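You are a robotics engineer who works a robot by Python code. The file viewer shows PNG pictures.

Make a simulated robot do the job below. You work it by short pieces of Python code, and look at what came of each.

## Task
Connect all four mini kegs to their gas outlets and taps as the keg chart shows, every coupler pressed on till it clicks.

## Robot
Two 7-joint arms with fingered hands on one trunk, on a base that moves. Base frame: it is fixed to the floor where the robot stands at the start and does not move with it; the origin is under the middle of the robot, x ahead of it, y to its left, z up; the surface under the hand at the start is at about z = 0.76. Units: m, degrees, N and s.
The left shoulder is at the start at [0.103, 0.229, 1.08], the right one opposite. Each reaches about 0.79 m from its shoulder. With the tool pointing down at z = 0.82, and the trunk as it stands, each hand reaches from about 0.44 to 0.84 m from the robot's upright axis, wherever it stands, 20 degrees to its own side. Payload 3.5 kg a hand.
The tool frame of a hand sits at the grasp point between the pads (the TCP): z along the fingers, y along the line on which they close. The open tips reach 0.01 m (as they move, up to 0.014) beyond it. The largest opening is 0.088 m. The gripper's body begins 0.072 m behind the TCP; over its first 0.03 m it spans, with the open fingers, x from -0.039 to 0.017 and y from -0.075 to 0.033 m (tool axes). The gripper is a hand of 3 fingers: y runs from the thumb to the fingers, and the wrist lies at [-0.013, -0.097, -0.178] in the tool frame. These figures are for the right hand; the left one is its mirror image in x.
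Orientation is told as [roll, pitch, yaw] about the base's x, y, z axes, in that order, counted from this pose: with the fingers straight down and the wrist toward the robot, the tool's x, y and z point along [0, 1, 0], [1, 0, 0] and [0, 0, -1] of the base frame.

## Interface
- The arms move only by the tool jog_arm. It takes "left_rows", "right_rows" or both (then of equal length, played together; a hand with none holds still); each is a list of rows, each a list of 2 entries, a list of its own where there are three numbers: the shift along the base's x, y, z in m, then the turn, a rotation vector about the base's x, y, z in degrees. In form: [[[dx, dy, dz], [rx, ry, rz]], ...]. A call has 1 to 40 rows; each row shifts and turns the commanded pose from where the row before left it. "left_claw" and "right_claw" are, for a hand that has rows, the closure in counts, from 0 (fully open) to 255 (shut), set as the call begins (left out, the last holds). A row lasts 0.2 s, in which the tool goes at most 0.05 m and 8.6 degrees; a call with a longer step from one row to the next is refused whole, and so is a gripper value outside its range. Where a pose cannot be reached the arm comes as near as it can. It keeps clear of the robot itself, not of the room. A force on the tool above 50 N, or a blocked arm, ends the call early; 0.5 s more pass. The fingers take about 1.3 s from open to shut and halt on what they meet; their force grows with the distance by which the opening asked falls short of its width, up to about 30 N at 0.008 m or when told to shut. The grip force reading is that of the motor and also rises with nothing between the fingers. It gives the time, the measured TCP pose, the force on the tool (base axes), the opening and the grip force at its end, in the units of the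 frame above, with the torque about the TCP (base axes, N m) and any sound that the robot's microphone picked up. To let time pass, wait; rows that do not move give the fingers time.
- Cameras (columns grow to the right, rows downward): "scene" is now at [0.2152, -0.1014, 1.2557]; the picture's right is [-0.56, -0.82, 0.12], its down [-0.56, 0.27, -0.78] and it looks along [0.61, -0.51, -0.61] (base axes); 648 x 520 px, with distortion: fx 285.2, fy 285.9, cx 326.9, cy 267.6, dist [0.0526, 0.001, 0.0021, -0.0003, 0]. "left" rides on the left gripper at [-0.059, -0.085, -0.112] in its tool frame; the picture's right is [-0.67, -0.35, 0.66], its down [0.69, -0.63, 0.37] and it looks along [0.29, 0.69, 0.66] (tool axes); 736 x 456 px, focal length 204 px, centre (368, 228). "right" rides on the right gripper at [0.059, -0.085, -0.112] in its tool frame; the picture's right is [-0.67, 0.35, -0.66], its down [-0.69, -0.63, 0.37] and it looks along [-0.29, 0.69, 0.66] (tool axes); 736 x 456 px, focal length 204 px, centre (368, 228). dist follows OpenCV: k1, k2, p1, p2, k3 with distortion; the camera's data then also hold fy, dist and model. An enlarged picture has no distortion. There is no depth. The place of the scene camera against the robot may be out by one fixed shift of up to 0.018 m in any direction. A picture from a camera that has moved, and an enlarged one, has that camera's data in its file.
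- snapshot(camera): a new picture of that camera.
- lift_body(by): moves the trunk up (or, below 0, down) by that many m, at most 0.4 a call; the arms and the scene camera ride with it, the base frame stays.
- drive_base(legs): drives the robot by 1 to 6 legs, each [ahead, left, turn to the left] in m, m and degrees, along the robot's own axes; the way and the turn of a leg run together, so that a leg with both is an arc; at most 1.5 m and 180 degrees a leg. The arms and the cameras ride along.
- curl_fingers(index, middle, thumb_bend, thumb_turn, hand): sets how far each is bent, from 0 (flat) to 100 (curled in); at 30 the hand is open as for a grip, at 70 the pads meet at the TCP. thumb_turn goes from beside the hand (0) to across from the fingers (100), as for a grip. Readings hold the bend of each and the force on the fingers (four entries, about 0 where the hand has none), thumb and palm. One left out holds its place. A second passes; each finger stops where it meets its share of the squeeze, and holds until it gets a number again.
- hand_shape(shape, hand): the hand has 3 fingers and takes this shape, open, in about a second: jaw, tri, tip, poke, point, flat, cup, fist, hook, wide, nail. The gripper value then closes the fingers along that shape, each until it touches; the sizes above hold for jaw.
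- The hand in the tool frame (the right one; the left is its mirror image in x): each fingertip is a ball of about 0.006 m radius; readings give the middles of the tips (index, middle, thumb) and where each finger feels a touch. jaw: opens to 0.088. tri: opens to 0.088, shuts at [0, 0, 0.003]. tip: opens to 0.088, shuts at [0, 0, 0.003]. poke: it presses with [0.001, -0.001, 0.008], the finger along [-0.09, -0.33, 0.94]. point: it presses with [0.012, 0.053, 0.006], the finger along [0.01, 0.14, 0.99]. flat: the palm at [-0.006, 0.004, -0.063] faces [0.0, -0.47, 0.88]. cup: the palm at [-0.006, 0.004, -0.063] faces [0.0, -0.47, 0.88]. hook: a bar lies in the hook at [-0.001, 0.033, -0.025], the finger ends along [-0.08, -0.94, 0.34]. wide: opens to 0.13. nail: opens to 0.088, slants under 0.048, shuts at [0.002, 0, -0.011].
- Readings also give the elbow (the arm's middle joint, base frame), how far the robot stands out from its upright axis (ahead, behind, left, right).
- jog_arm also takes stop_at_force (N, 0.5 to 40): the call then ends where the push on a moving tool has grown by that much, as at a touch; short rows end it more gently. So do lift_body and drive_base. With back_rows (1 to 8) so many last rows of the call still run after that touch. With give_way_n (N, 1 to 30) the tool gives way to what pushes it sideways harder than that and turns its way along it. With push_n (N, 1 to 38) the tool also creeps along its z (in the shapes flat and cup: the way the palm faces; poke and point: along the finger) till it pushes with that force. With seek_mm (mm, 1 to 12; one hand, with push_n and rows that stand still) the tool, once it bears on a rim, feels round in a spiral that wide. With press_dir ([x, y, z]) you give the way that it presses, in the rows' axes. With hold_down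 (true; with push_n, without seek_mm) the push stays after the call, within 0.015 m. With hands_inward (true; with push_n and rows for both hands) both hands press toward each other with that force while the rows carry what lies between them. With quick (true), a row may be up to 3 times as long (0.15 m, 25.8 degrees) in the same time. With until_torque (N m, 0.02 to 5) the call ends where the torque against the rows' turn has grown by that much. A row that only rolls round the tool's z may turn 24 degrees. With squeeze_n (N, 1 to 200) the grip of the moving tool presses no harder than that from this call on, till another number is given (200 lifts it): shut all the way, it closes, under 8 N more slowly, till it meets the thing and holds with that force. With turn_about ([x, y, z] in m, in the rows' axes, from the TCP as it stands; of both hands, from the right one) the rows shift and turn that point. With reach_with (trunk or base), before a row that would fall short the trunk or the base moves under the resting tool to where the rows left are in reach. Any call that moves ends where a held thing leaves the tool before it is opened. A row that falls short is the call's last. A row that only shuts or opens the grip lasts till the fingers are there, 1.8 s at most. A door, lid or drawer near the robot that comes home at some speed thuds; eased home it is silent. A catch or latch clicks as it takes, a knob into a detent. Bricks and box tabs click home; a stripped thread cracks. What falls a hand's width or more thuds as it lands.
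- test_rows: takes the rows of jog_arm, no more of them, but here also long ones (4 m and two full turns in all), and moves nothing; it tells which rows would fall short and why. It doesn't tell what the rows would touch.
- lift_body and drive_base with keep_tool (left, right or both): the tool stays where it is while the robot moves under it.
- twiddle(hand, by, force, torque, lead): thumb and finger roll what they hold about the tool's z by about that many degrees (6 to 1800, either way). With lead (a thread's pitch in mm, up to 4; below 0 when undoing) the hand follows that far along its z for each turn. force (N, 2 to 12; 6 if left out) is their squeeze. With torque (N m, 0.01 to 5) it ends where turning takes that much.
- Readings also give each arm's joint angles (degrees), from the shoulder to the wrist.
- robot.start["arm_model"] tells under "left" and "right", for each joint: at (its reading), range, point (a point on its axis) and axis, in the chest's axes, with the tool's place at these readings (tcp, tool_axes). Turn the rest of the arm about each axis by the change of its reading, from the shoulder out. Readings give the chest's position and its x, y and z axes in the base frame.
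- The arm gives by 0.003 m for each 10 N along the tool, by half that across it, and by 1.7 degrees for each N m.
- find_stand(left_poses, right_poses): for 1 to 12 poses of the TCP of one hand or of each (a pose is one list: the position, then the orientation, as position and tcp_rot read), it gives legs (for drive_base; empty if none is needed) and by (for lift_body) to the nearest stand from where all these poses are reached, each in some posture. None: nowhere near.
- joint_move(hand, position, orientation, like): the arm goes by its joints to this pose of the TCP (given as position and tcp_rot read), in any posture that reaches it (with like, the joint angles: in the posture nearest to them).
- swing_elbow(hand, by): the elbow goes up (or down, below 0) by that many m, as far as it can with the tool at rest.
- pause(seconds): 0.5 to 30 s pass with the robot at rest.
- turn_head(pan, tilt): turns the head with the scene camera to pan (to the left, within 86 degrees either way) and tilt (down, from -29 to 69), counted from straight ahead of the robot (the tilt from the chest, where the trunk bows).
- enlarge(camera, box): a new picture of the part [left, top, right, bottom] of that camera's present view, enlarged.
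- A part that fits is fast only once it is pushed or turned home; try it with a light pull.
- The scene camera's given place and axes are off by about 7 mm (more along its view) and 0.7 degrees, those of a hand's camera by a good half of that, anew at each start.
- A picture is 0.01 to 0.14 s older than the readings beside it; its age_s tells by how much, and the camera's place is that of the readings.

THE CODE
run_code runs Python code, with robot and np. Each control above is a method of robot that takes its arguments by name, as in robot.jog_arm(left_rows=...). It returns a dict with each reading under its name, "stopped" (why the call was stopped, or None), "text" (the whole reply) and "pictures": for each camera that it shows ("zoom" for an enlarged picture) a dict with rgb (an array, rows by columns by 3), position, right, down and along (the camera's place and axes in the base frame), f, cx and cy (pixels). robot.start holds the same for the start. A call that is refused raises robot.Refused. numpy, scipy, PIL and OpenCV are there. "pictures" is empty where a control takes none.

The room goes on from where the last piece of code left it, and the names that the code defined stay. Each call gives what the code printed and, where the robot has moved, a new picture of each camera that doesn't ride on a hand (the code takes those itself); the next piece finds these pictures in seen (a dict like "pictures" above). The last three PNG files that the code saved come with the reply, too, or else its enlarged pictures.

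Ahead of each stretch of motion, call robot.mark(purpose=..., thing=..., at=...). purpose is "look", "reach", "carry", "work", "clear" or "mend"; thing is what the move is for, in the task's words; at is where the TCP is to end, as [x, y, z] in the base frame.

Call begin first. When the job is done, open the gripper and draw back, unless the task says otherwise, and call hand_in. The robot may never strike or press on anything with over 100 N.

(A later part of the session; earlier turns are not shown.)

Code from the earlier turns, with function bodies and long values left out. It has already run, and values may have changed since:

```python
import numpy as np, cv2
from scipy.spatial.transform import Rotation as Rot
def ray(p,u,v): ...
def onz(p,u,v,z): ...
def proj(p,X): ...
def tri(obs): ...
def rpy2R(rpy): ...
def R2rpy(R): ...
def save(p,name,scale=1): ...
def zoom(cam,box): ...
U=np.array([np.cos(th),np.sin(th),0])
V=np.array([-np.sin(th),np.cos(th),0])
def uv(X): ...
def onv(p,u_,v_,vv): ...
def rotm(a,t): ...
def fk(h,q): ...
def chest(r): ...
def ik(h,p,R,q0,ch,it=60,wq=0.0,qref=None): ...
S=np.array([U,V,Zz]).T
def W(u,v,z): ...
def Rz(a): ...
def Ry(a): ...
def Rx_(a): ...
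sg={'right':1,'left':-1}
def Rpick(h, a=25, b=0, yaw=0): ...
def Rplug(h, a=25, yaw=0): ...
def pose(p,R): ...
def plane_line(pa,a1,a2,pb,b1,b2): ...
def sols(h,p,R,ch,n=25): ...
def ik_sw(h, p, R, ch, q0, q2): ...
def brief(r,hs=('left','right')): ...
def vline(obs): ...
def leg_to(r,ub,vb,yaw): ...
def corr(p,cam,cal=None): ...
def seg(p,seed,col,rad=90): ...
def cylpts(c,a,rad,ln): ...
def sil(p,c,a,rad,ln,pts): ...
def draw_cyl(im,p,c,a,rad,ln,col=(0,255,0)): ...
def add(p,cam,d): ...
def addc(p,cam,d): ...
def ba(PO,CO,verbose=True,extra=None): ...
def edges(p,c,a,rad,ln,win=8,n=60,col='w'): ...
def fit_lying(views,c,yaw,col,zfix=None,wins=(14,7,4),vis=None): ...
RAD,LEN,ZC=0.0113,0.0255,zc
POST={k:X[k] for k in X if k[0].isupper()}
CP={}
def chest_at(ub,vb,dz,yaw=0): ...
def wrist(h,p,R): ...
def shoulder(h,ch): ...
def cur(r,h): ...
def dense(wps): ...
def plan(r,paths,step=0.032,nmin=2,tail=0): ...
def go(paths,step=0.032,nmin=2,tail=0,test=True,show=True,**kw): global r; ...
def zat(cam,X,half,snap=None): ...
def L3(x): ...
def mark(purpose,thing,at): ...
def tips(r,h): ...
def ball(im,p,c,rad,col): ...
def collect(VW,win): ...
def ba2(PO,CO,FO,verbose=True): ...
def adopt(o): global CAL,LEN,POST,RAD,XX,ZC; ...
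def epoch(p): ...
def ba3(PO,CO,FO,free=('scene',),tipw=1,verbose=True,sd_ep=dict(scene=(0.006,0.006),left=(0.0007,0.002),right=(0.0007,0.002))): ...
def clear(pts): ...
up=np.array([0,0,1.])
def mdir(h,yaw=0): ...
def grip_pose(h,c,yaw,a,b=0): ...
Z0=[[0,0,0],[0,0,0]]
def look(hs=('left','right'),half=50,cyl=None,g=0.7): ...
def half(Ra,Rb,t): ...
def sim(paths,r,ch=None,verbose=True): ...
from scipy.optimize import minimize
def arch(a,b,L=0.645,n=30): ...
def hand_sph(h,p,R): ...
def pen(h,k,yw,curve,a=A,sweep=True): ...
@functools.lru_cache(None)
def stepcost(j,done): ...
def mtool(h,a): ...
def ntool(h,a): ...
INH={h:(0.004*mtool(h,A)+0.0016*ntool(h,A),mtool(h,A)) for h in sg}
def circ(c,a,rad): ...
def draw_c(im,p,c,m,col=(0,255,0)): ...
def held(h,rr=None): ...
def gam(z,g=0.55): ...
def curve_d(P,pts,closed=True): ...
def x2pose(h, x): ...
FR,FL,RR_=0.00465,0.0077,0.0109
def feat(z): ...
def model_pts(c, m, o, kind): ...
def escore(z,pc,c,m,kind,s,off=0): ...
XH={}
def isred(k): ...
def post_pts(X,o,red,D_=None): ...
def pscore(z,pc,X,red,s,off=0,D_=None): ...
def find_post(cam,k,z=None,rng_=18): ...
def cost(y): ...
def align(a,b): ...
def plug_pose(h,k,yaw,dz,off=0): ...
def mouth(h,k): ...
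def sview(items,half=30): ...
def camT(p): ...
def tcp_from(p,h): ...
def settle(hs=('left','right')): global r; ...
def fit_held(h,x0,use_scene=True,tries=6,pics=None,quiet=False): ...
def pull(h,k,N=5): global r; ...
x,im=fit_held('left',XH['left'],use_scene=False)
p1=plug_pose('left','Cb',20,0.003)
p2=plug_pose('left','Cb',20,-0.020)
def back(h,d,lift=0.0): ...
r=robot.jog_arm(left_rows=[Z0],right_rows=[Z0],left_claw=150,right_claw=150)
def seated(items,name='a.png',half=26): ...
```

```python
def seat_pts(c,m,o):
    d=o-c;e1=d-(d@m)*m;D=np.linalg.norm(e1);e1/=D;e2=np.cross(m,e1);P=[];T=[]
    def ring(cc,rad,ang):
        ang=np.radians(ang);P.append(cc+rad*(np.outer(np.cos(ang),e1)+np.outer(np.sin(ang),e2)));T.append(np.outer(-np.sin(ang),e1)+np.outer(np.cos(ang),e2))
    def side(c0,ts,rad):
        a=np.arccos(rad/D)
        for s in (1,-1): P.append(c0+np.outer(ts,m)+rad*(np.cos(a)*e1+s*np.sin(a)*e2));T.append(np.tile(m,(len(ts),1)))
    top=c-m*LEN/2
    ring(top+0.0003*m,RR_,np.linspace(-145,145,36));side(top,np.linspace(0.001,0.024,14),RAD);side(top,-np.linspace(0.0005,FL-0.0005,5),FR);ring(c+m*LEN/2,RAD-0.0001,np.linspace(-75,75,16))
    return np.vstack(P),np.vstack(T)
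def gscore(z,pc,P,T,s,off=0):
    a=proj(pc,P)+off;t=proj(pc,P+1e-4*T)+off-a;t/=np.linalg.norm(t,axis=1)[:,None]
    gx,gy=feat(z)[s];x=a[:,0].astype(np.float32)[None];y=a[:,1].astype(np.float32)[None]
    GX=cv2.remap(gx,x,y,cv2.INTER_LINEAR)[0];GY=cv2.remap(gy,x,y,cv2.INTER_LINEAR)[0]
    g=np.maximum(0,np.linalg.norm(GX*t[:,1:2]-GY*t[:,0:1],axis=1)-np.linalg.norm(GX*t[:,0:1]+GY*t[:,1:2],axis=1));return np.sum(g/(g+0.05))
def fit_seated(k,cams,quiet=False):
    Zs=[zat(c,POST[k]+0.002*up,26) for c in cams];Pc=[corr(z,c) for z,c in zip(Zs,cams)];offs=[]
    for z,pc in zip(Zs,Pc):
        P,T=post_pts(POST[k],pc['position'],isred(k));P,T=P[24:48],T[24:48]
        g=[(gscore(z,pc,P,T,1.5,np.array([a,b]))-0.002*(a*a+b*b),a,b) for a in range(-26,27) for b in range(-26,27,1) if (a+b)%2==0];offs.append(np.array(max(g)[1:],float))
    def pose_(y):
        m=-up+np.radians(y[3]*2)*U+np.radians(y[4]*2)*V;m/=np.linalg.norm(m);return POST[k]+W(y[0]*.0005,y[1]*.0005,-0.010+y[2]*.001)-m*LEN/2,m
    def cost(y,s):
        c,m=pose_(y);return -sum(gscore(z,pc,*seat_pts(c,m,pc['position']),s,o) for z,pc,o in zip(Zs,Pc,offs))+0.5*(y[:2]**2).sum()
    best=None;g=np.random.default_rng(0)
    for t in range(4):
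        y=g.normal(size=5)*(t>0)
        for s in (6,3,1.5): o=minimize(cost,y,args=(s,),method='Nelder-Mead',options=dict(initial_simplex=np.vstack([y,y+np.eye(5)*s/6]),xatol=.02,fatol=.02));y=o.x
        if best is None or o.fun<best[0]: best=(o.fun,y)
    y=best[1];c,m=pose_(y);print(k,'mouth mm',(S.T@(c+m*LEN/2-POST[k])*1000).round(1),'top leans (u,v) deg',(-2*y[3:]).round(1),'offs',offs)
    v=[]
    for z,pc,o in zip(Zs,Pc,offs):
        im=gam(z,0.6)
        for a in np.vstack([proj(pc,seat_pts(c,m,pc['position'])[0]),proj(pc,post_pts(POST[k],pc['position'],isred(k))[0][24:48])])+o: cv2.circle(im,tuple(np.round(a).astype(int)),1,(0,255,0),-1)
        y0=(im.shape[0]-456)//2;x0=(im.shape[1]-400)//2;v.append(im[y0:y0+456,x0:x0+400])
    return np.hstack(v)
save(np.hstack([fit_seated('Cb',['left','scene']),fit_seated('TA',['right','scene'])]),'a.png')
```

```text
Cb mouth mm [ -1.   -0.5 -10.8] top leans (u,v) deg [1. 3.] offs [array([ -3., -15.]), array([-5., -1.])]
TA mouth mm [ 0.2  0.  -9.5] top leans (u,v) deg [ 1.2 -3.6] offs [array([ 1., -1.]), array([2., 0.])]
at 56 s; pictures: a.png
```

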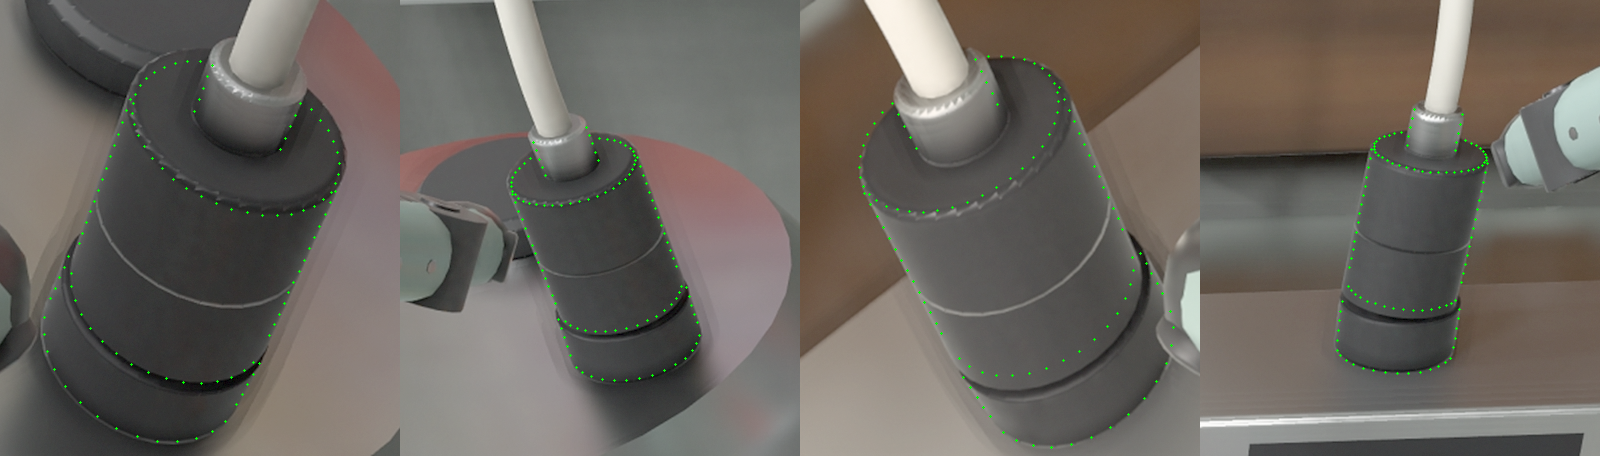

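```python
RAD,RR_,LEN=0.0114,0.0111,0.0268
A=25
def to_hover(k,a=None,b=(0,0),dz=0.035,via=None,claw=155,dry=False):
    a=a or A;paths={}
    for h,bb in zip(('left','right'),b):
        c,yw=CP[k+h[0].upper()];p,R=cur(r,h);g=grip_pose(h,c,yw,a,bb);P=uv(p);G=uv(g[0])
        um=min(0.75,G[0]+0.03,P[0]-0.02)
        w1=W(um,P[1]*0.62+G[1]*0.38,max(P[2]-0.03,1.0)) if P[0]>0.80 else W(um,P[1]*0.62+G[1]*0.38,P[2]*0.75+G[2]*0.25)
        paths[h]=[(w1,half(R,g[1],0.25)),(W(G[0],P[1]*0.12+G[1]*0.88,G[2]+0.12),half(R,g[1],0.75)),(g[0]+dz*up,g[1])]
    sim(paths,r)
    if dry: return paths
    go(paths,left_claw=claw,right_claw=claw,tail=1);settle();return paths
def hover_fit(k,name='a.png'):
    vis={};ch=chest(r)
    for h in('left','right'):
        kk=k+h[0].upper();z=zat(h,CP[kk][0]+0.015*up,60)
        c,yw,e,E=fit_lying([(z,h)],*CP[kk],k[0],zfix=ZC,vis=vis,wins=(20,10,5));print(kk,uv(c),'was',uv(CP[kk][0]),round(yw,1),round(e,2),len(E[0]),'clear',clear(fk(h,r[h+'_joint angles'])[2]@ch[1].T+ch[0]))
        CP[kk]=(np.r_[c[:2],ZC],yw)
        for t in tips(r,h): ball(vis[id(z)],corr(z,h),t,0.006,(255,0,0))
    save(np.hstack(list(vis.values())),name)
mark('reach','both couplers of the red line for Stout',CP['r4R'][0])
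_=to_hover('r4');hover_fit('r4')
```

```text
left 24 maxerr 0.0002 min table 0.073 min rack 0.743 qend [  35.   38.  -22.  120.   52. -130.   75.] q6 min -146.0
right 24 maxerr 0.0001 min table 0.088 min rack 0.134 qend [  25.   40.    4.  112.   47. -106.   35.] q6 min -152.0
every row is in reach
left fingertips at the last pose, as now bent (base frame): [[0.709, -0.143, 0.803], [0.712, -0.13, 0.809], [0.662, -0.126, 0.805]]
right fingertips at the last pose, as now bent (base frame): [[0.522, -0.805, 0.801], [0.518, -0.817, 0.808], [0.473, -0.796, 0.805]]
t 60.9 stopped None base [0.1016, -0.2237, -17.3] chest [0.1504, -0.2569, 1.0907]
  left uvz [0.694  0.0777 0.8105] rot [25.4, 0.1, -14.8] F [-0.2, 1.0, 0.1] open 0.0338 gf 0.1 elb [0.396 0.215 0.875] q [36.3, 39.5, -24.2, 118.7, 52.5, -128.8, 76.6]
  right uvz [ 0.7131 -0.6158  0.806 ] rot [-24.7, 0.1, -15.7] F [1.1, 0.1, 0.4] open 0.0348 gf 0.1 elb [ 0.344 -0.621  0.878] q [24.8, 44.7, 0.3, 110.5, 48.3, -102.0, 38.1]
   err left [-0.5 -0.4  2.7] 0.4
   err right [-1.7  1.4 -1.8] 0.3
   out [0.602, 0.258, 0.462, 0.529] {}
r4L [0.6969 0.0821 0.7725] was [0.6943 0.0821 0.7716] 0.8 0.5 53 clear (np.float64(0.114), np.float64(0.79))
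r4R [ 0.7175 -0.619   0.7717] was [ 0.7149 -0.6212  0.7716] 1.4 0.5 53 clear (np.float64(0.118), np.float64(0.117))
at 61 s; pictures: scene, a.png
```

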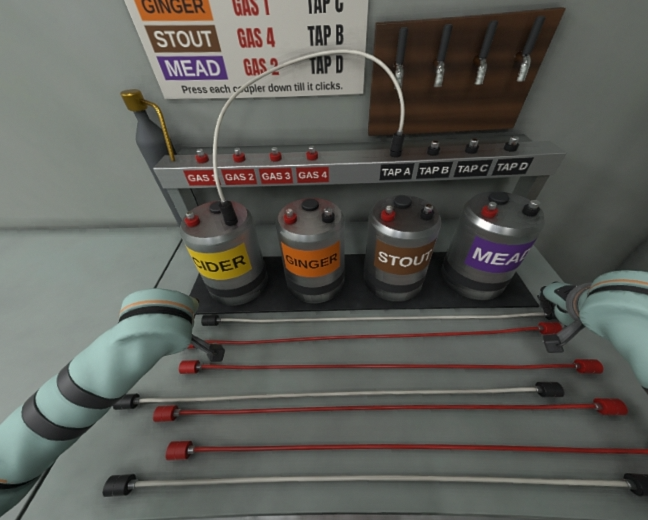

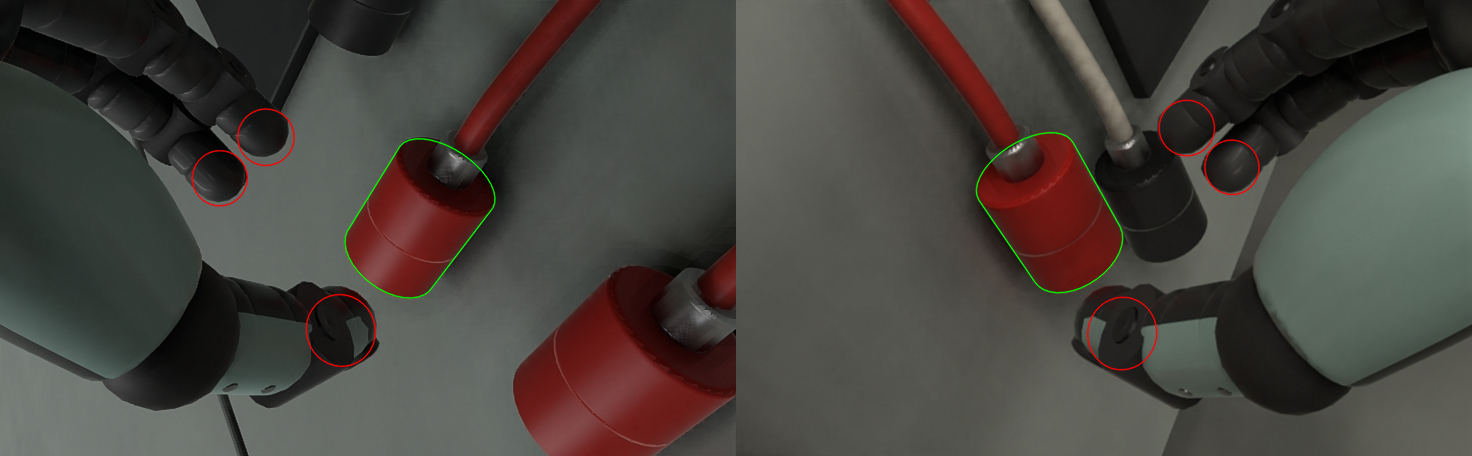

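```python
RAD,RR_,LEN=0.0112,0.0110,0.0267
hover_fit('r4')
def grab(k,a=None,b=(0,0),du=(0,0),dz=(0,0),claw=None):
    global r
    a=a or A;G={}
    for h,bb,d,z in zip(('left','right'),b,du,dz):
        c,yw=CP[k+h[0].upper()];p,R=grip_pose(h,c,yw,a,bb);G[h]=[(p+d*U+z*up,R)]
    kw={} if claw is None else dict(left_claw=claw,right_claw=claw)
    go(G,step=0.014,tail=1,**kw)
    if max(abs(r[h+'_ft_force'][2]) for h in sg)>3.5: look();print('touching something');return False
    return shut()
def shut():
    global r
    r=robot.jog_arm(left_rows=[Z0],right_rows=[Z0],left_claw=255,right_claw=255);brief(r);settle()
    for h in sg: print(h,r[h+'_finger forces'],r.get(h+'_touch'))
    look();return True
grab('r4')
```

```text
r4L [0.6955 0.0803 0.7744] was [0.6969 0.0821 0.7716] 0.6 0.08 53 clear (np.float64(0.114), np.float64(0.79))
r4R [ 0.7164 -0.6177  0.7731] was [ 0.7175 -0.619   0.7716] 1.3 0.54 52 clear (np.float64(0.118), np.float64(0.117))
t 62.7 stopped None base [0.1016, -0.2237, -17.3] chest [0.1491, -0.2555, 1.091]
  left uvz [0.6967 0.0756 0.7727] rot [24.9, -0.4, -16.5] F [0.1, 1.2, 4.8] open 0.0336 gf 0.1 elb [0.39  0.226 0.876] q [34.7, 41.5, -29.5, 115.2, 44.6, -116.3, 73.5]
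  right uvz [ 0.7168 -0.6169  0.775 ] rot [-25.2, -0.1, -15.7] F [-0.9, -0.5, 0.4] open 0.0348 gf 0.2 elb [ 0.337 -0.621  0.87 ] q [23.5, 43.3, -2.3, 107.1, 42.4, -95.3, 36.3]
   err left [ 1.2 -0.7 -0.1] 0.4
   err right [ 0.4 -3.2  2.2] 0.4
   out [0.605, 0.258, 0.471, 0.523] {}
touching something
at 63 s; pictures: scene, a.png
```

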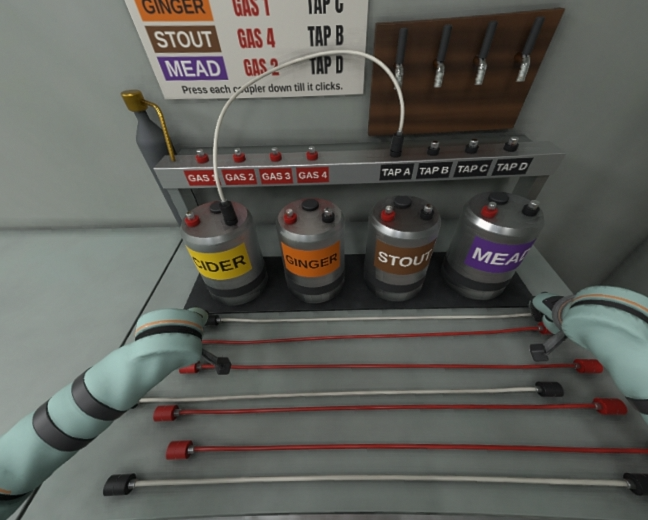

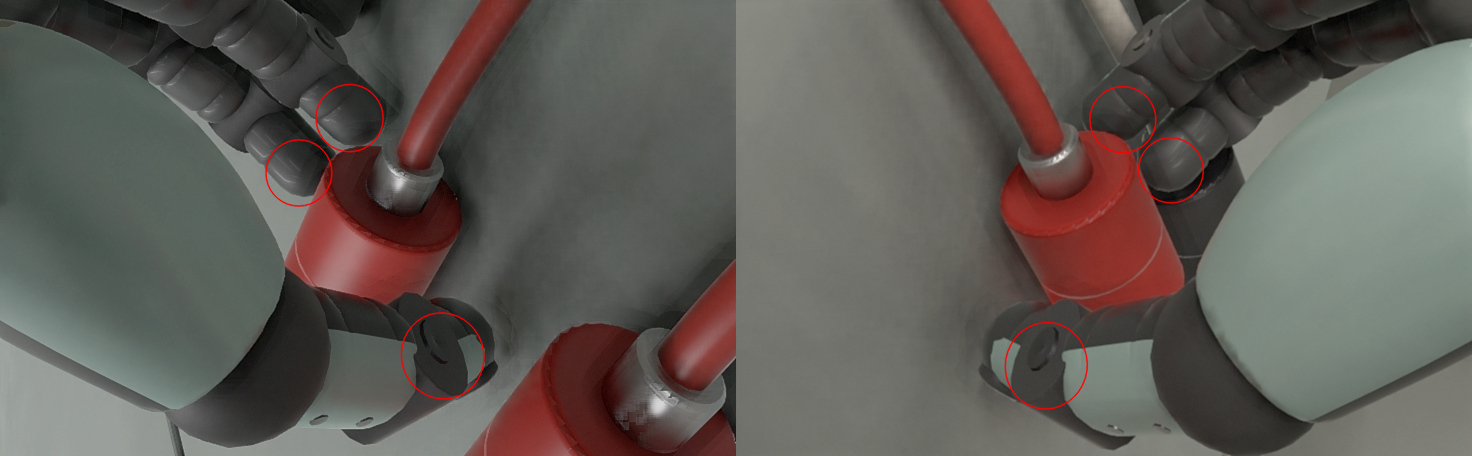

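```python
src=open('/workdir/b2.py').read().replace("def f(y):\n","def f(y):\n            y=y.copy()\n            if zfix: y[2]=zfix\n").replace("x=s.x\n","x=s.x;x[2]=zfix or x[2]\n")
exec(src)
settle();print([uv(r[h+'_position']) for h in('left','right')])
def shut(k=None,a=None,b=(0,0),dzl=0,dzr=0):
    global r
    rows={}
    for h,bb,dz in zip(('left','right'),b,(dzl,dzr)):
        d=np.zeros(3)
        if k:
            c,yw=CP[k+h[0].upper()];d=grip_pose(h,c,yw,a or A,bb)[0]+(0.0004+dz)*up-cur(r,h)[0]
            if r[h+'_ft_force'][2]>2: d[2]=0.0003*r[h+'_ft_force'][2]
            d=np.clip(d,-0.004,0.004)
        rows[h+'_rows']=[[L3(d),[0,0,0]],Z0]
    r=robot.jog_arm(**rows,left_claw=255,right_claw=255);brief(r);settle()
    for h in sg: print(h,r[h+'_finger forces'],r.get(h+'_touch'))
    look();return True
CP['r4L']=(W(0.696,0.0818,ZC),0.7);CP['r4R']=(W(0.7165,-0.6195,ZC),1.3)
shut('r4')
```

```text
[array([0.6965, 0.0741, 0.7719]), array([ 0.7166, -0.615 ,  0.7745])]
t 63.6 stopped None base [0.1017, -0.2237, -17.3] chest [0.1493, -0.2557, 1.091]
  left uvz [0.6966 0.0787 0.7733] rot [24.8, -0.2, -16.6] F [1.2, -0.8, 2.7] open 0.0163 gf 15.9 elb [0.387 0.227 0.876] q [34.3, 42.1, -29.0, 115.5, 44.9, -116.0, 73.2]
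  right uvz [ 0.7174 -0.6161  0.7741] rot [-25.2, -0.1, -15.7] F [0.6, 0.6, 2.2] open 0.0164 gf 0.6 elb [ 0.337 -0.621  0.87 ] q [23.5, 43.2, -2.4, 107.0, 42.2, -95.1, 36.2]
right [2.6, 0.6, 0.0, 0.0, 1.8, 0.0] [[0.0063, 0.0123, 0.0065], [-0.0073, 0.01, 0.0046], [-0.0005, -0.0123, 0.0033]]
left [3.5, 1.3, 0.0, 0.1, 1.9, 0.0] [[-0.0079, 0.0149, 0.0089], [0.0092, 0.0097, 0.0037], [-0.0002, -0.0125, 0.0022]]
at 65 s; pictures: scene, a.png
```

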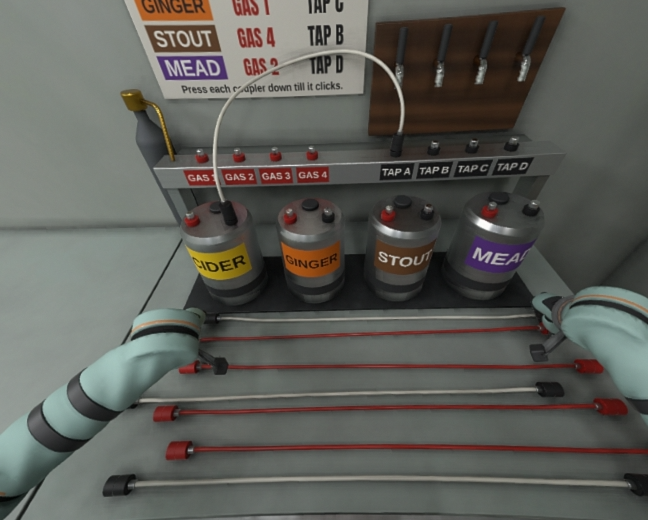

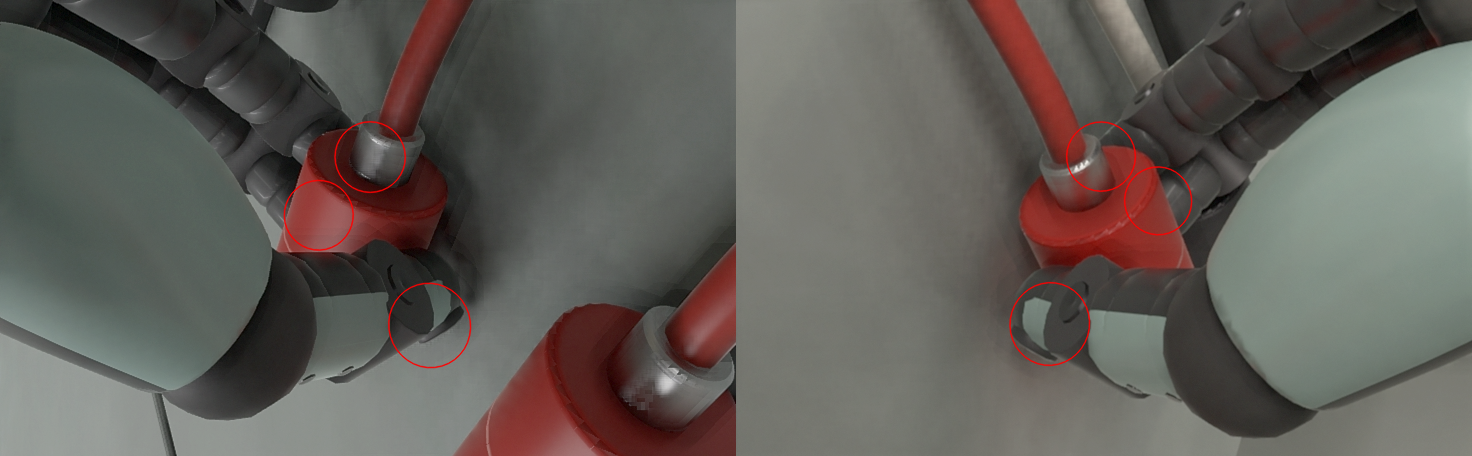

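```python
def nominal(h,a=None):
    a=(a or A)+3;XH[h]=np.r_[0.003*mtool(h,a)-0.001*ntool(h,a)+[0,-0.0007,0],a,-3];INH[h]=x2pose(h,XH[h])
def stage(h,k,yaw,d,dz):
    p,R=plug_pose(h,k,yaw,dz);b=wrist(h,p,R)-p;b[2]=0;b/=np.linalg.norm(b);return p+b*d,R
def carry_paths(tl,tr,us=0.765,end=None):
    paths={}
    for h,(k,yaw) in (('left',tl),('right',tr)):
        p,R=cur(r,h);P=uv(p);s1=stage(h,k,yaw,0.1,0.04);b=(s1[0]-plug_pose(h,k,yaw,0.04)[0])/0.1
        st=stage(h,k,yaw,(POST[k]@U-us)/-(b@U),0.045);T=uv(st[0])
        w=[(p+W(0,sg[h]*0.012,0.05),half(R,st[1],0.08)),(W(0.5*P[0]+0.5*min(T[0],0.75),0.6*P[1]+0.4*T[1],0.92),half(R,st[1],0.62)),st]
        if not(end and end.get(h)=='stage'): w+=[stage(h,k,yaw,0.025,0.024),plug_pose(h,k,yaw,0.012)]
        paths[h]=w
    return paths
for h in sg: nominal(h)
paths=carry_paths(('G4',38),('Sr',30));sim(paths,r)
for h in sg: print([uv(w[0]).round(3) for w in paths[h]])
```

```text
left 29 maxerr 0.0001 min table 0.078 min rack 0.649 qend [ 85.  14. -23.  61.  18. -75. 134.] q6 min -134.0
right 29 maxerr 0.0002 min table 0.057 min rack 0.123 qend [  54.    4.  -10.  108.    7. -101.  127.] q6 min -124.0
every row is in reach
left fingertips at the last pose, as now bent (base frame): [[0.898, -0.447, 1.063], [0.894, -0.441, 1.05], [0.874, -0.462, 1.06]]
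right fingertips at the last pose, as now bent (base frame): [[0.714, -0.556, 1.006], [0.708, -0.557, 0.997], [0.705, -0.528, 1.005]]
[array([ 0.717, -0.603,  0.823]), array([ 0.734, -0.492,  0.92 ]), array([ 0.766, -0.307,  1.04 ]), array([ 0.813, -0.308,  1.019]), array([ 0.838, -0.309,  1.007])]
[array([0.696, 0.067, 0.822]), array([ 0.723, -0.011,  0.92 ]), array([ 0.766, -0.145,  1.094]), array([ 0.952, -0.165,  1.073]), array([ 0.977, -0.168,  1.061])]
at 65 s; pictures: scene
```

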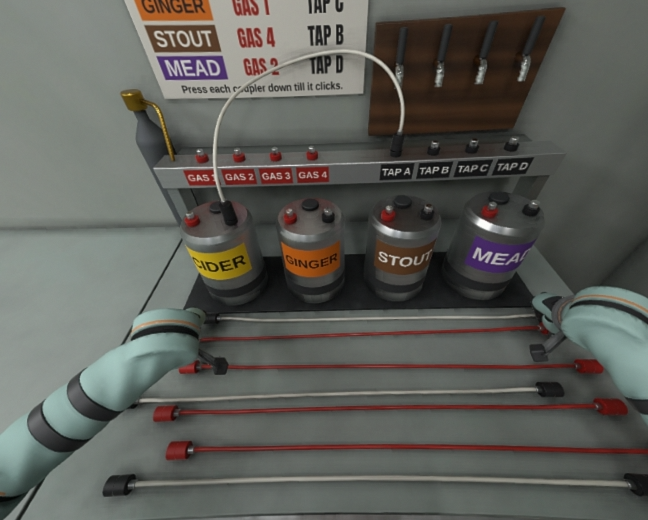

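```python
def handgap(paths):
    rows=plan(r,paths);S_={h:cur(r,h) for h in sg};m=9;kg=9
    for i in range(len(next(iter(rows.values())))):
        C={}
        for h in sg:
            if h in paths: d,w=rows[h+'_rows'][i];S_[h]=(S_[h][0]+d,Rot.from_rotvec(w,degrees=True).as_matrix()@S_[h][1])
            C[h]=hand_sph(h,*S_[h])
            for v0 in (0.016,-0.164,-0.344,-0.524):
                Q=C[h][0]@S;dd=np.hypot(np.maximum(0,np.hypot(Q[:,0]-0.857,Q[:,1]-v0)-0.067),np.maximum(0,Q[:,2]-0.957))-C[h][1];kg=min(kg,dd.min())
        m=min(m,(np.linalg.norm(C['left'][0][:,None]-C['right'][0][None],axis=2)-C['left'][1][:,None]-C['right'][1][None]).min())
    print('hand gap',round(m,3),'keg gap',round(kg,3))
paths=carry_paths(('G4',38),('Sr',30),end=dict(left='stage',right='stage'))
paths['left'][-1]=stage('left','G4',38,0.17,0.04)
sim(paths,r);handgap(paths)
mark('carry','red line: couplers to GAS 4 and Stout red post',paths['left'][-1][0])
go(paths,tail=1);settle()
def refit(hs=('left','right'),scene=True,tries=8):
    for h in hs:
        XH[h],im=fit_held(h,XH[h],use_scene=scene,tries=tries);INH[h]=x2pose(h,XH[h]);save(im,h[0]+'.png');print('    ',r[h+'_finger forces'])
refit()
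```

```text
left 22 maxerr 0.0002 min table 0.078 min rack 0.664 qend [  66.    4.  -12.  111.   23. -118.  135.] q6 min -128.0
right 22 maxerr 0.0002 min table 0.056 min rack 0.123 qend [  51.   -6.   -8.  124.    6. -115.  122.] q6 min -117.0
every row is in reach
left fingertips at the last pose, as now bent (base frame): [[0.742, -0.379, 1.091], [0.738, -0.373, 1.078], [0.718, -0.393, 1.088]]
right fingertips at the last pose, as now bent (base frame): [[0.645, -0.532, 1.039], [0.64, -0.534, 1.03], [0.637, -0.505, 1.038]]
hand gap 0.067 keg gap 0.024
t 70.5 stopped None base [0.1016, -0.2237, -17.3] chest [0.1505, -0.2573, 1.0901]
  left uvz [ 0.8115 -0.1489  1.0886] rot [-62.3, -3.2, 35.0] F [-0.4, 0.3, -0.2] open 0.0164 gf 20.4 elb [0.517 0.041 0.932] q [66.9, 10.6, -16.9, 109.9, 28.6, -118.9, 142.7]
  right uvz [ 0.7653 -0.3073  1.0391] rot [62.2, -2.6, -77.4] F [-0.8, -0.9, -0.8] open 0.0137 gf 20.8 elb [ 0.467 -0.413  0.869] q [53.1, 7.7, -15.8, 123.8, 19.6, -124.6, 140.5]
   err left [ 3.4  0.3 -0.1] 0.5
   err right [-0.8 -0.7 -0.4] 0.5
   out [0.666, 0.258, 0.288, 0.319] {}
left in hand mm [ 2.4 -0.5 -3.5] tilt [30.  -1.5] off [ 1. 12.] score -83.6 tipdist [15.6 15.  14.8] along [-4.5  9.1  1.2]
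     mouths [(np.float64(-83.6), [14.0, -0.8, 3.2], [30.0, -1.0]), (np.float64(-83.4), [14.0, -0.7, 3.4], [30.0, -1.0]), (np.float64(-83.3), [14.0, -0.8, 3.2], [30.0, -1.0])]
     [10.8, 7.1, 0.0, 0.0, 17.8, 0.1]
right in hand mm [-2.9 -1.7  0.6] tilt [20.7  5.5] off [-2.  1.] score -26.8 tipdist [13.7 15.3 14.3] along [-4.2  9.3 -3.1]
     mouths [(np.float64(-26.8), [-15.4, -0.4, 5.3], [21.0, 6.0]), (np.float64(-26.7), [-15.4, -0.6, 6.5], [24.0, 3.0]), (np.float64(-25.7), [-15.1, -1.1, 6.1], [32.0, 2.0])]
     [13.5, 4.6, 0.0, 0.0, 18.1, 0.0]
at 75 s; pictures: scene, l.png, r.png
```

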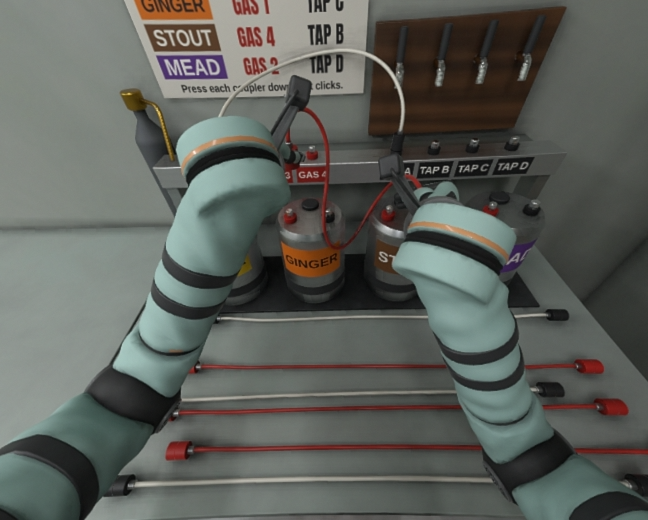

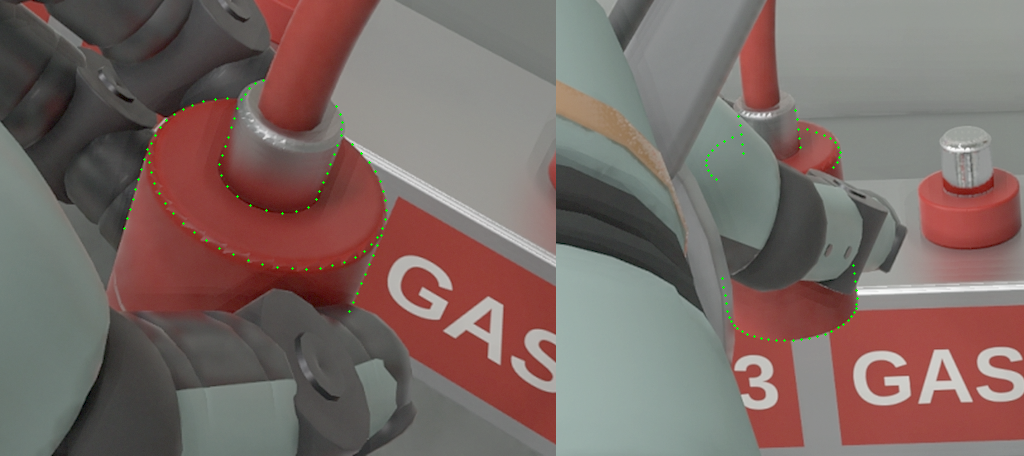

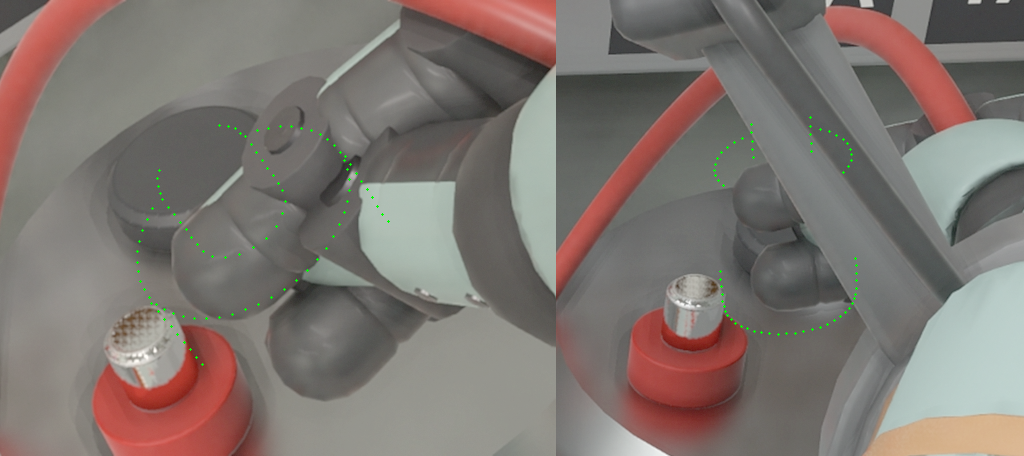

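```python
r=robot.pause(seconds=0.5);brief(r)
for h in sg: print(h,r[h+'_finger forces'],r[h+'_fingertips'],r.get(h+'_touch'),r[h+'_bend'],r.get(h+'_mean force'))
print(r.get('heard'))
save(zoom('right',[250,130,570,370]),'r.png');save(robot.snapshot(camera='left')['pictures']['left'],'l.png');save(zoom('scene',[250,70,480,280]),'s.png')
```

```text
t 77.9 stopped None base [0.1016, -0.2237, -17.3] chest [0.1505, -0.2573, 1.0901]
  left uvz [ 0.8115 -0.1489  1.0886] rot [-62.3, -3.2, 35.0] F [-0.5, 1.1, 0.3] open 0.0164 gf 20.2 elb [0.517 0.041 0.932] q [66.9, 10.6, -16.9, 109.9, 28.6, -118.9, 142.7]
  right uvz [ 0.7654 -0.3072  1.0391] rot [62.4, -2.7, -77.4] F [-0.1, -0.3, 0.2] open 0.0002 gf 30.0 elb [ 0.467 -0.413  0.869] q [53.1, 7.7, -15.8, 123.8, 19.6, -124.5, 140.5]
right [0.1, 0.1, 0.0, 0.1, 0.1, 0.1] [[0.0045, -0.0029, 0.0004], [-0.0084, -0.0006, 0.0043], [-0.0025, 0.0083, 0.0002]] None [73.0, 72.0, 70.0, 100.0] [0.44, -0.29, 0.0]
left [11.3, 7.2, 0.0, 0.0, 18.0, 0.0] [[-0.0059, 0.012, 0.0026], [0.0084, 0.014, 0.0021], [-0.0009, -0.0143, 0.002]] [[-0.006, 0.0088, 0.0016], [0.0087, 0.0102, 0.0028], [-0.0013, -0.0108, 0.001]] [65.0, 64.0, 61.0, 100.0] [-0.12, 0.14, -0.61]
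None
at 79 s; pictures: scene, r.png, l.png, s.png
```

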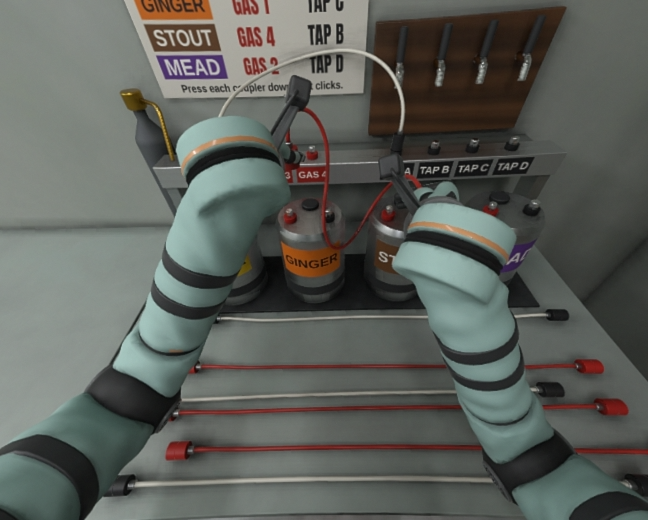

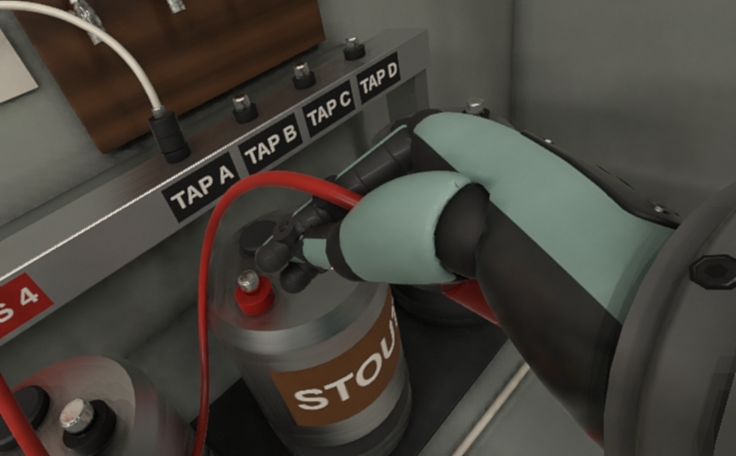

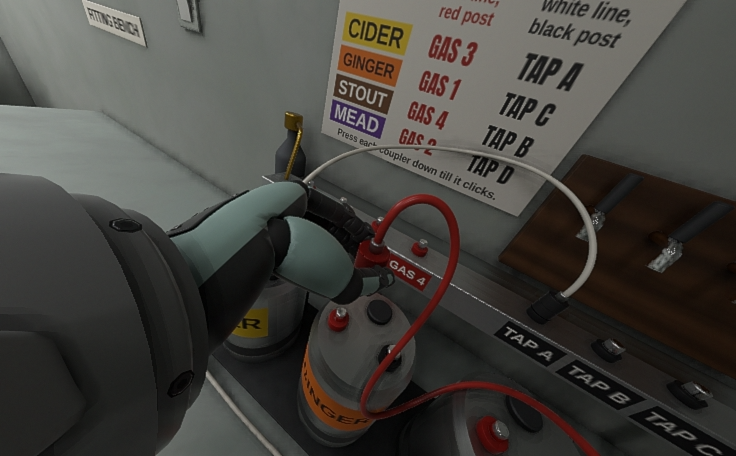

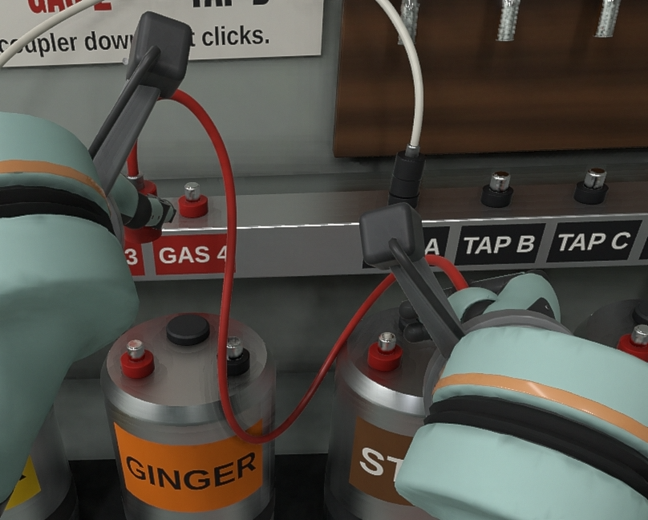

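```python
settle();old=XH['left'].copy();refit(['left']);print(old)
o=find_post('left','G4');print(o['off'],S.T@o['e']*1000);save(o['im'],'p.png')
```

```text
left in hand mm [ 2.1 -1.7 -3.9] tilt [30.6 -1.1] off [2. 8.] score -84.6 tipdist [16.7 16.  14.2] along [-3.9  8.1  0.6]
     mouths [(np.float64(-84.6), [13.6, -1.9, 2.9], [31.0, -1.0]), (np.float64(-84.5), [13.7, -1.4, 3.2], [31.0, -0.0]), (np.float64(-84.4), [13.8, -1.6, 3.3], [31.0, -1.0])]
     [11.3, 7.2, 0.0, 0.0, 18.0, 0.0]
[ 0.0024 -0.0005 -0.0035 30.0284 -1.4505]
[-0.5734 -3.1753] [0.2295 0.3886 0.4417]
at 85 s; pictures: l.png, p.png
```

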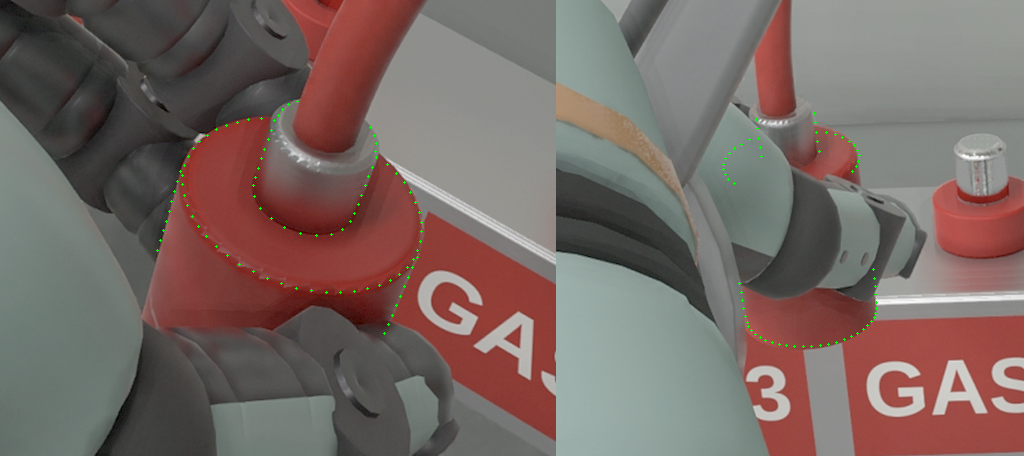

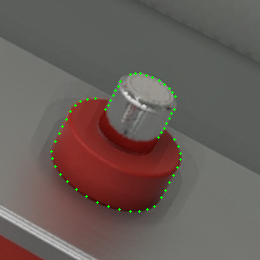

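```python
def press(h,k,yaw,off=0,N=18,deep=-0.021):
    global r
    p1=plug_pose(h,k,yaw,0.003,off);p2=plug_pose(h,k,yaw,deep,off)
    go({h:[p1,p2]},step=0.004,stop_at_force=N,tail=1,show=False)
    print('press',k,r['stopped'] and r['stopped'][:60],'HEARD',r.get('heard'),'F',r[h+'_ft_force'],r[h+'_finger forces'],r[h+'_opening']);hd=r.get('heard');settle([h]);print('  mouth',mouth(h,k))
    return hd
mark('carry','red line coupler to GAS 4',plug_pose('left','G4',38,0.010)[0])
go({'left':[stage('left','G4',38,0.025,0.024),plug_pose('left','G4',38,0.010)]},step=0.028,tail=1);settle(['left'])
old=XH['left'].copy();refit(['left'],scene=False,tries=4)
print(mouth('left','G4'))
```

```text
t 86.4 stopped stopped in row 2 (right hand): the held thing left the tool; the commanded pose is now the measured one base [0.1016, -0.2237, -17.3] chest [0.1502, -0.2572, 1.0901]
  left uvz [ 0.8116 -0.1478  1.0881] rot [-62.4, -3.2, 35.0] F [0.8, -0.5, 0.0] open 0.0166 gf 20.9 elb [0.517 0.038 0.93 ] q [66.9, 10.4, -16.5, 109.8, 28.3, -118.5, 142.0]
   err left [-168.9   21.4   32.5] 3.6
   out [0.667, 0.258, 0.288, 0.319] {}
left in hand mm [ 1.8 -1.6 -3.8] tilt [31.4 -1.7] off [2. 5.] score -65.6 tipdist [15.4 15.9 14.9] along [-4.7  8.3  0.3]
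     mouths [(np.float64(-65.6), [13.1, -2.0, 3.2], [31.0, -2.0]), (np.float64(-65.4), [13.2, -1.9, 3.3], [31.0, -2.0]), (np.float64(-56.8), [13.8, -2.1, 3.1], [29.0, -4.0])]
     [12.5, 6.2, 0.0, 0.0, 18.0, 0.0]
(array([-167.8,   20.8,   43.1]), array([ 3.8, -1.1]))
at 87 s; pictures: scene, l.png
```

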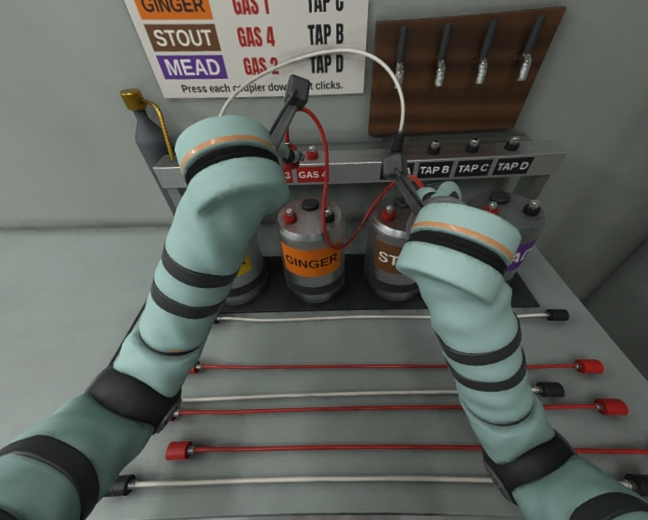

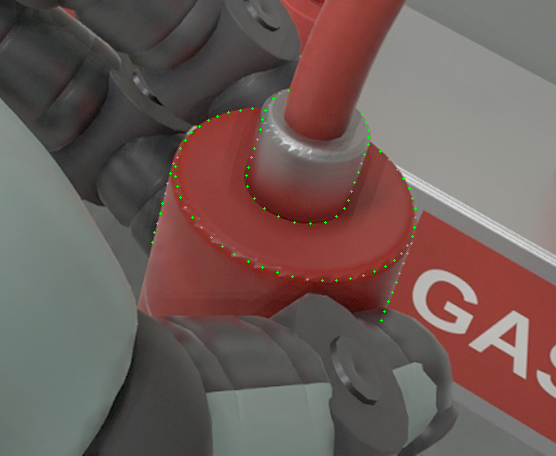

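```python
settle()
go({'left':[stage('left','G4',38,0.025,0.024),plug_pose('left','G4',38,0.010)]},step=0.028,tail=1);settle(['left'])
old=XH['left'].copy();refit(['left'],scene=False,tries=4)
print(mouth('left','G4'))
```

```text
t 92.4 stopped None base [0.1016, -0.2237, -17.3] chest [0.1502, -0.2571, 1.0903]
  left uvz [ 0.9807 -0.1691  1.0514] rot [-58.0, -1.3, 35.1] F [-0.2, -0.2, 0.2] open 0.0171 gf 21.0 elb [0.559 0.02  1.032] q [87.6, 14.2, -25.1, 55.6, 22.5, -76.9, 134.3]
   err left [ 0.5 -0.  -3.8] 0.8
   out [0.836, 0.258, 0.287, 0.318] {}
left in hand mm [ 2.9 -0.9 -4.7] tilt [33.6 -3.4] off [-1. -5.] score -63.3 tipdist [17.2 15.7 14.2] along [-3.3  8.4  0.1]
     mouths [(np.float64(-63.3), [14.0, -1.7, 2.7], [34.0, -3.0]), (np.float64(-61.5), [14.0, -0.8, 4.8], [37.0, -4.0]), (np.float64(-60.7), [14.2, -1.0, 4.7], [36.0, -5.0])]
     [10.7, 6.8, 0.1, 0.0, 17.0, 0.0]
(array([-0.1, -0.3,  8.5]), array([ 0.2, -2.6]))
at 93 s; pictures: scene, l.png
```

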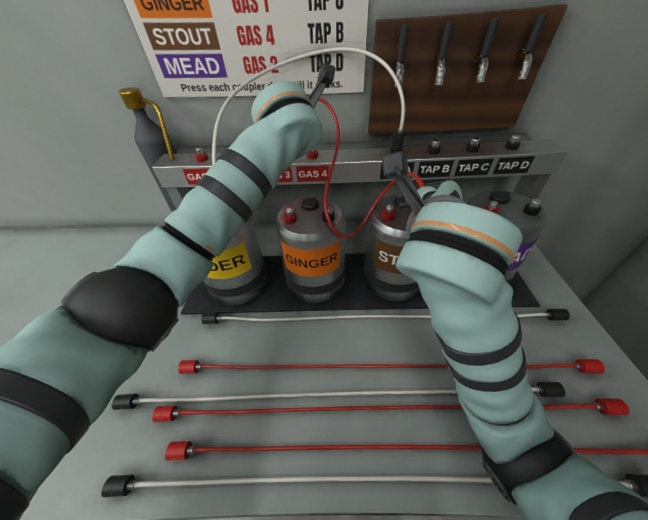

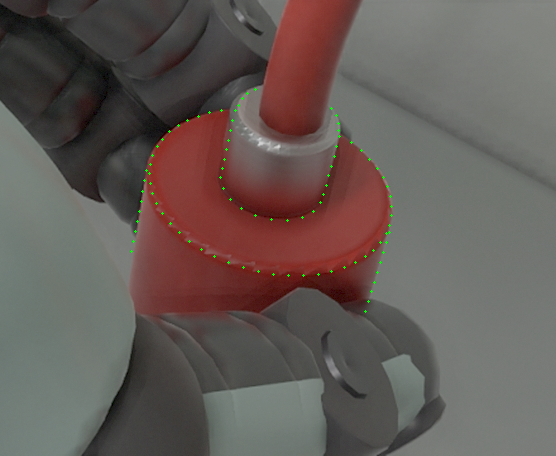

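```python
mark('work','red line coupler onto GAS 4',plug_pose('left','G4',38,-0.010)[0])
hd=press('left','G4',38)
look(['left'])
```

```text
press G4 stopped in row 11 (left hand): the force on the tool changed HEARD None F [10.1, 1.7, 6.6] [0.0, 12.1, 0.0, 0.0, 2.4, 0.0] 0.0051
  mouth (array([ 1. ,  1.9, -1.4]), array([ 1.5, -0. ]))
at 97 s; pictures: scene, a.png
```

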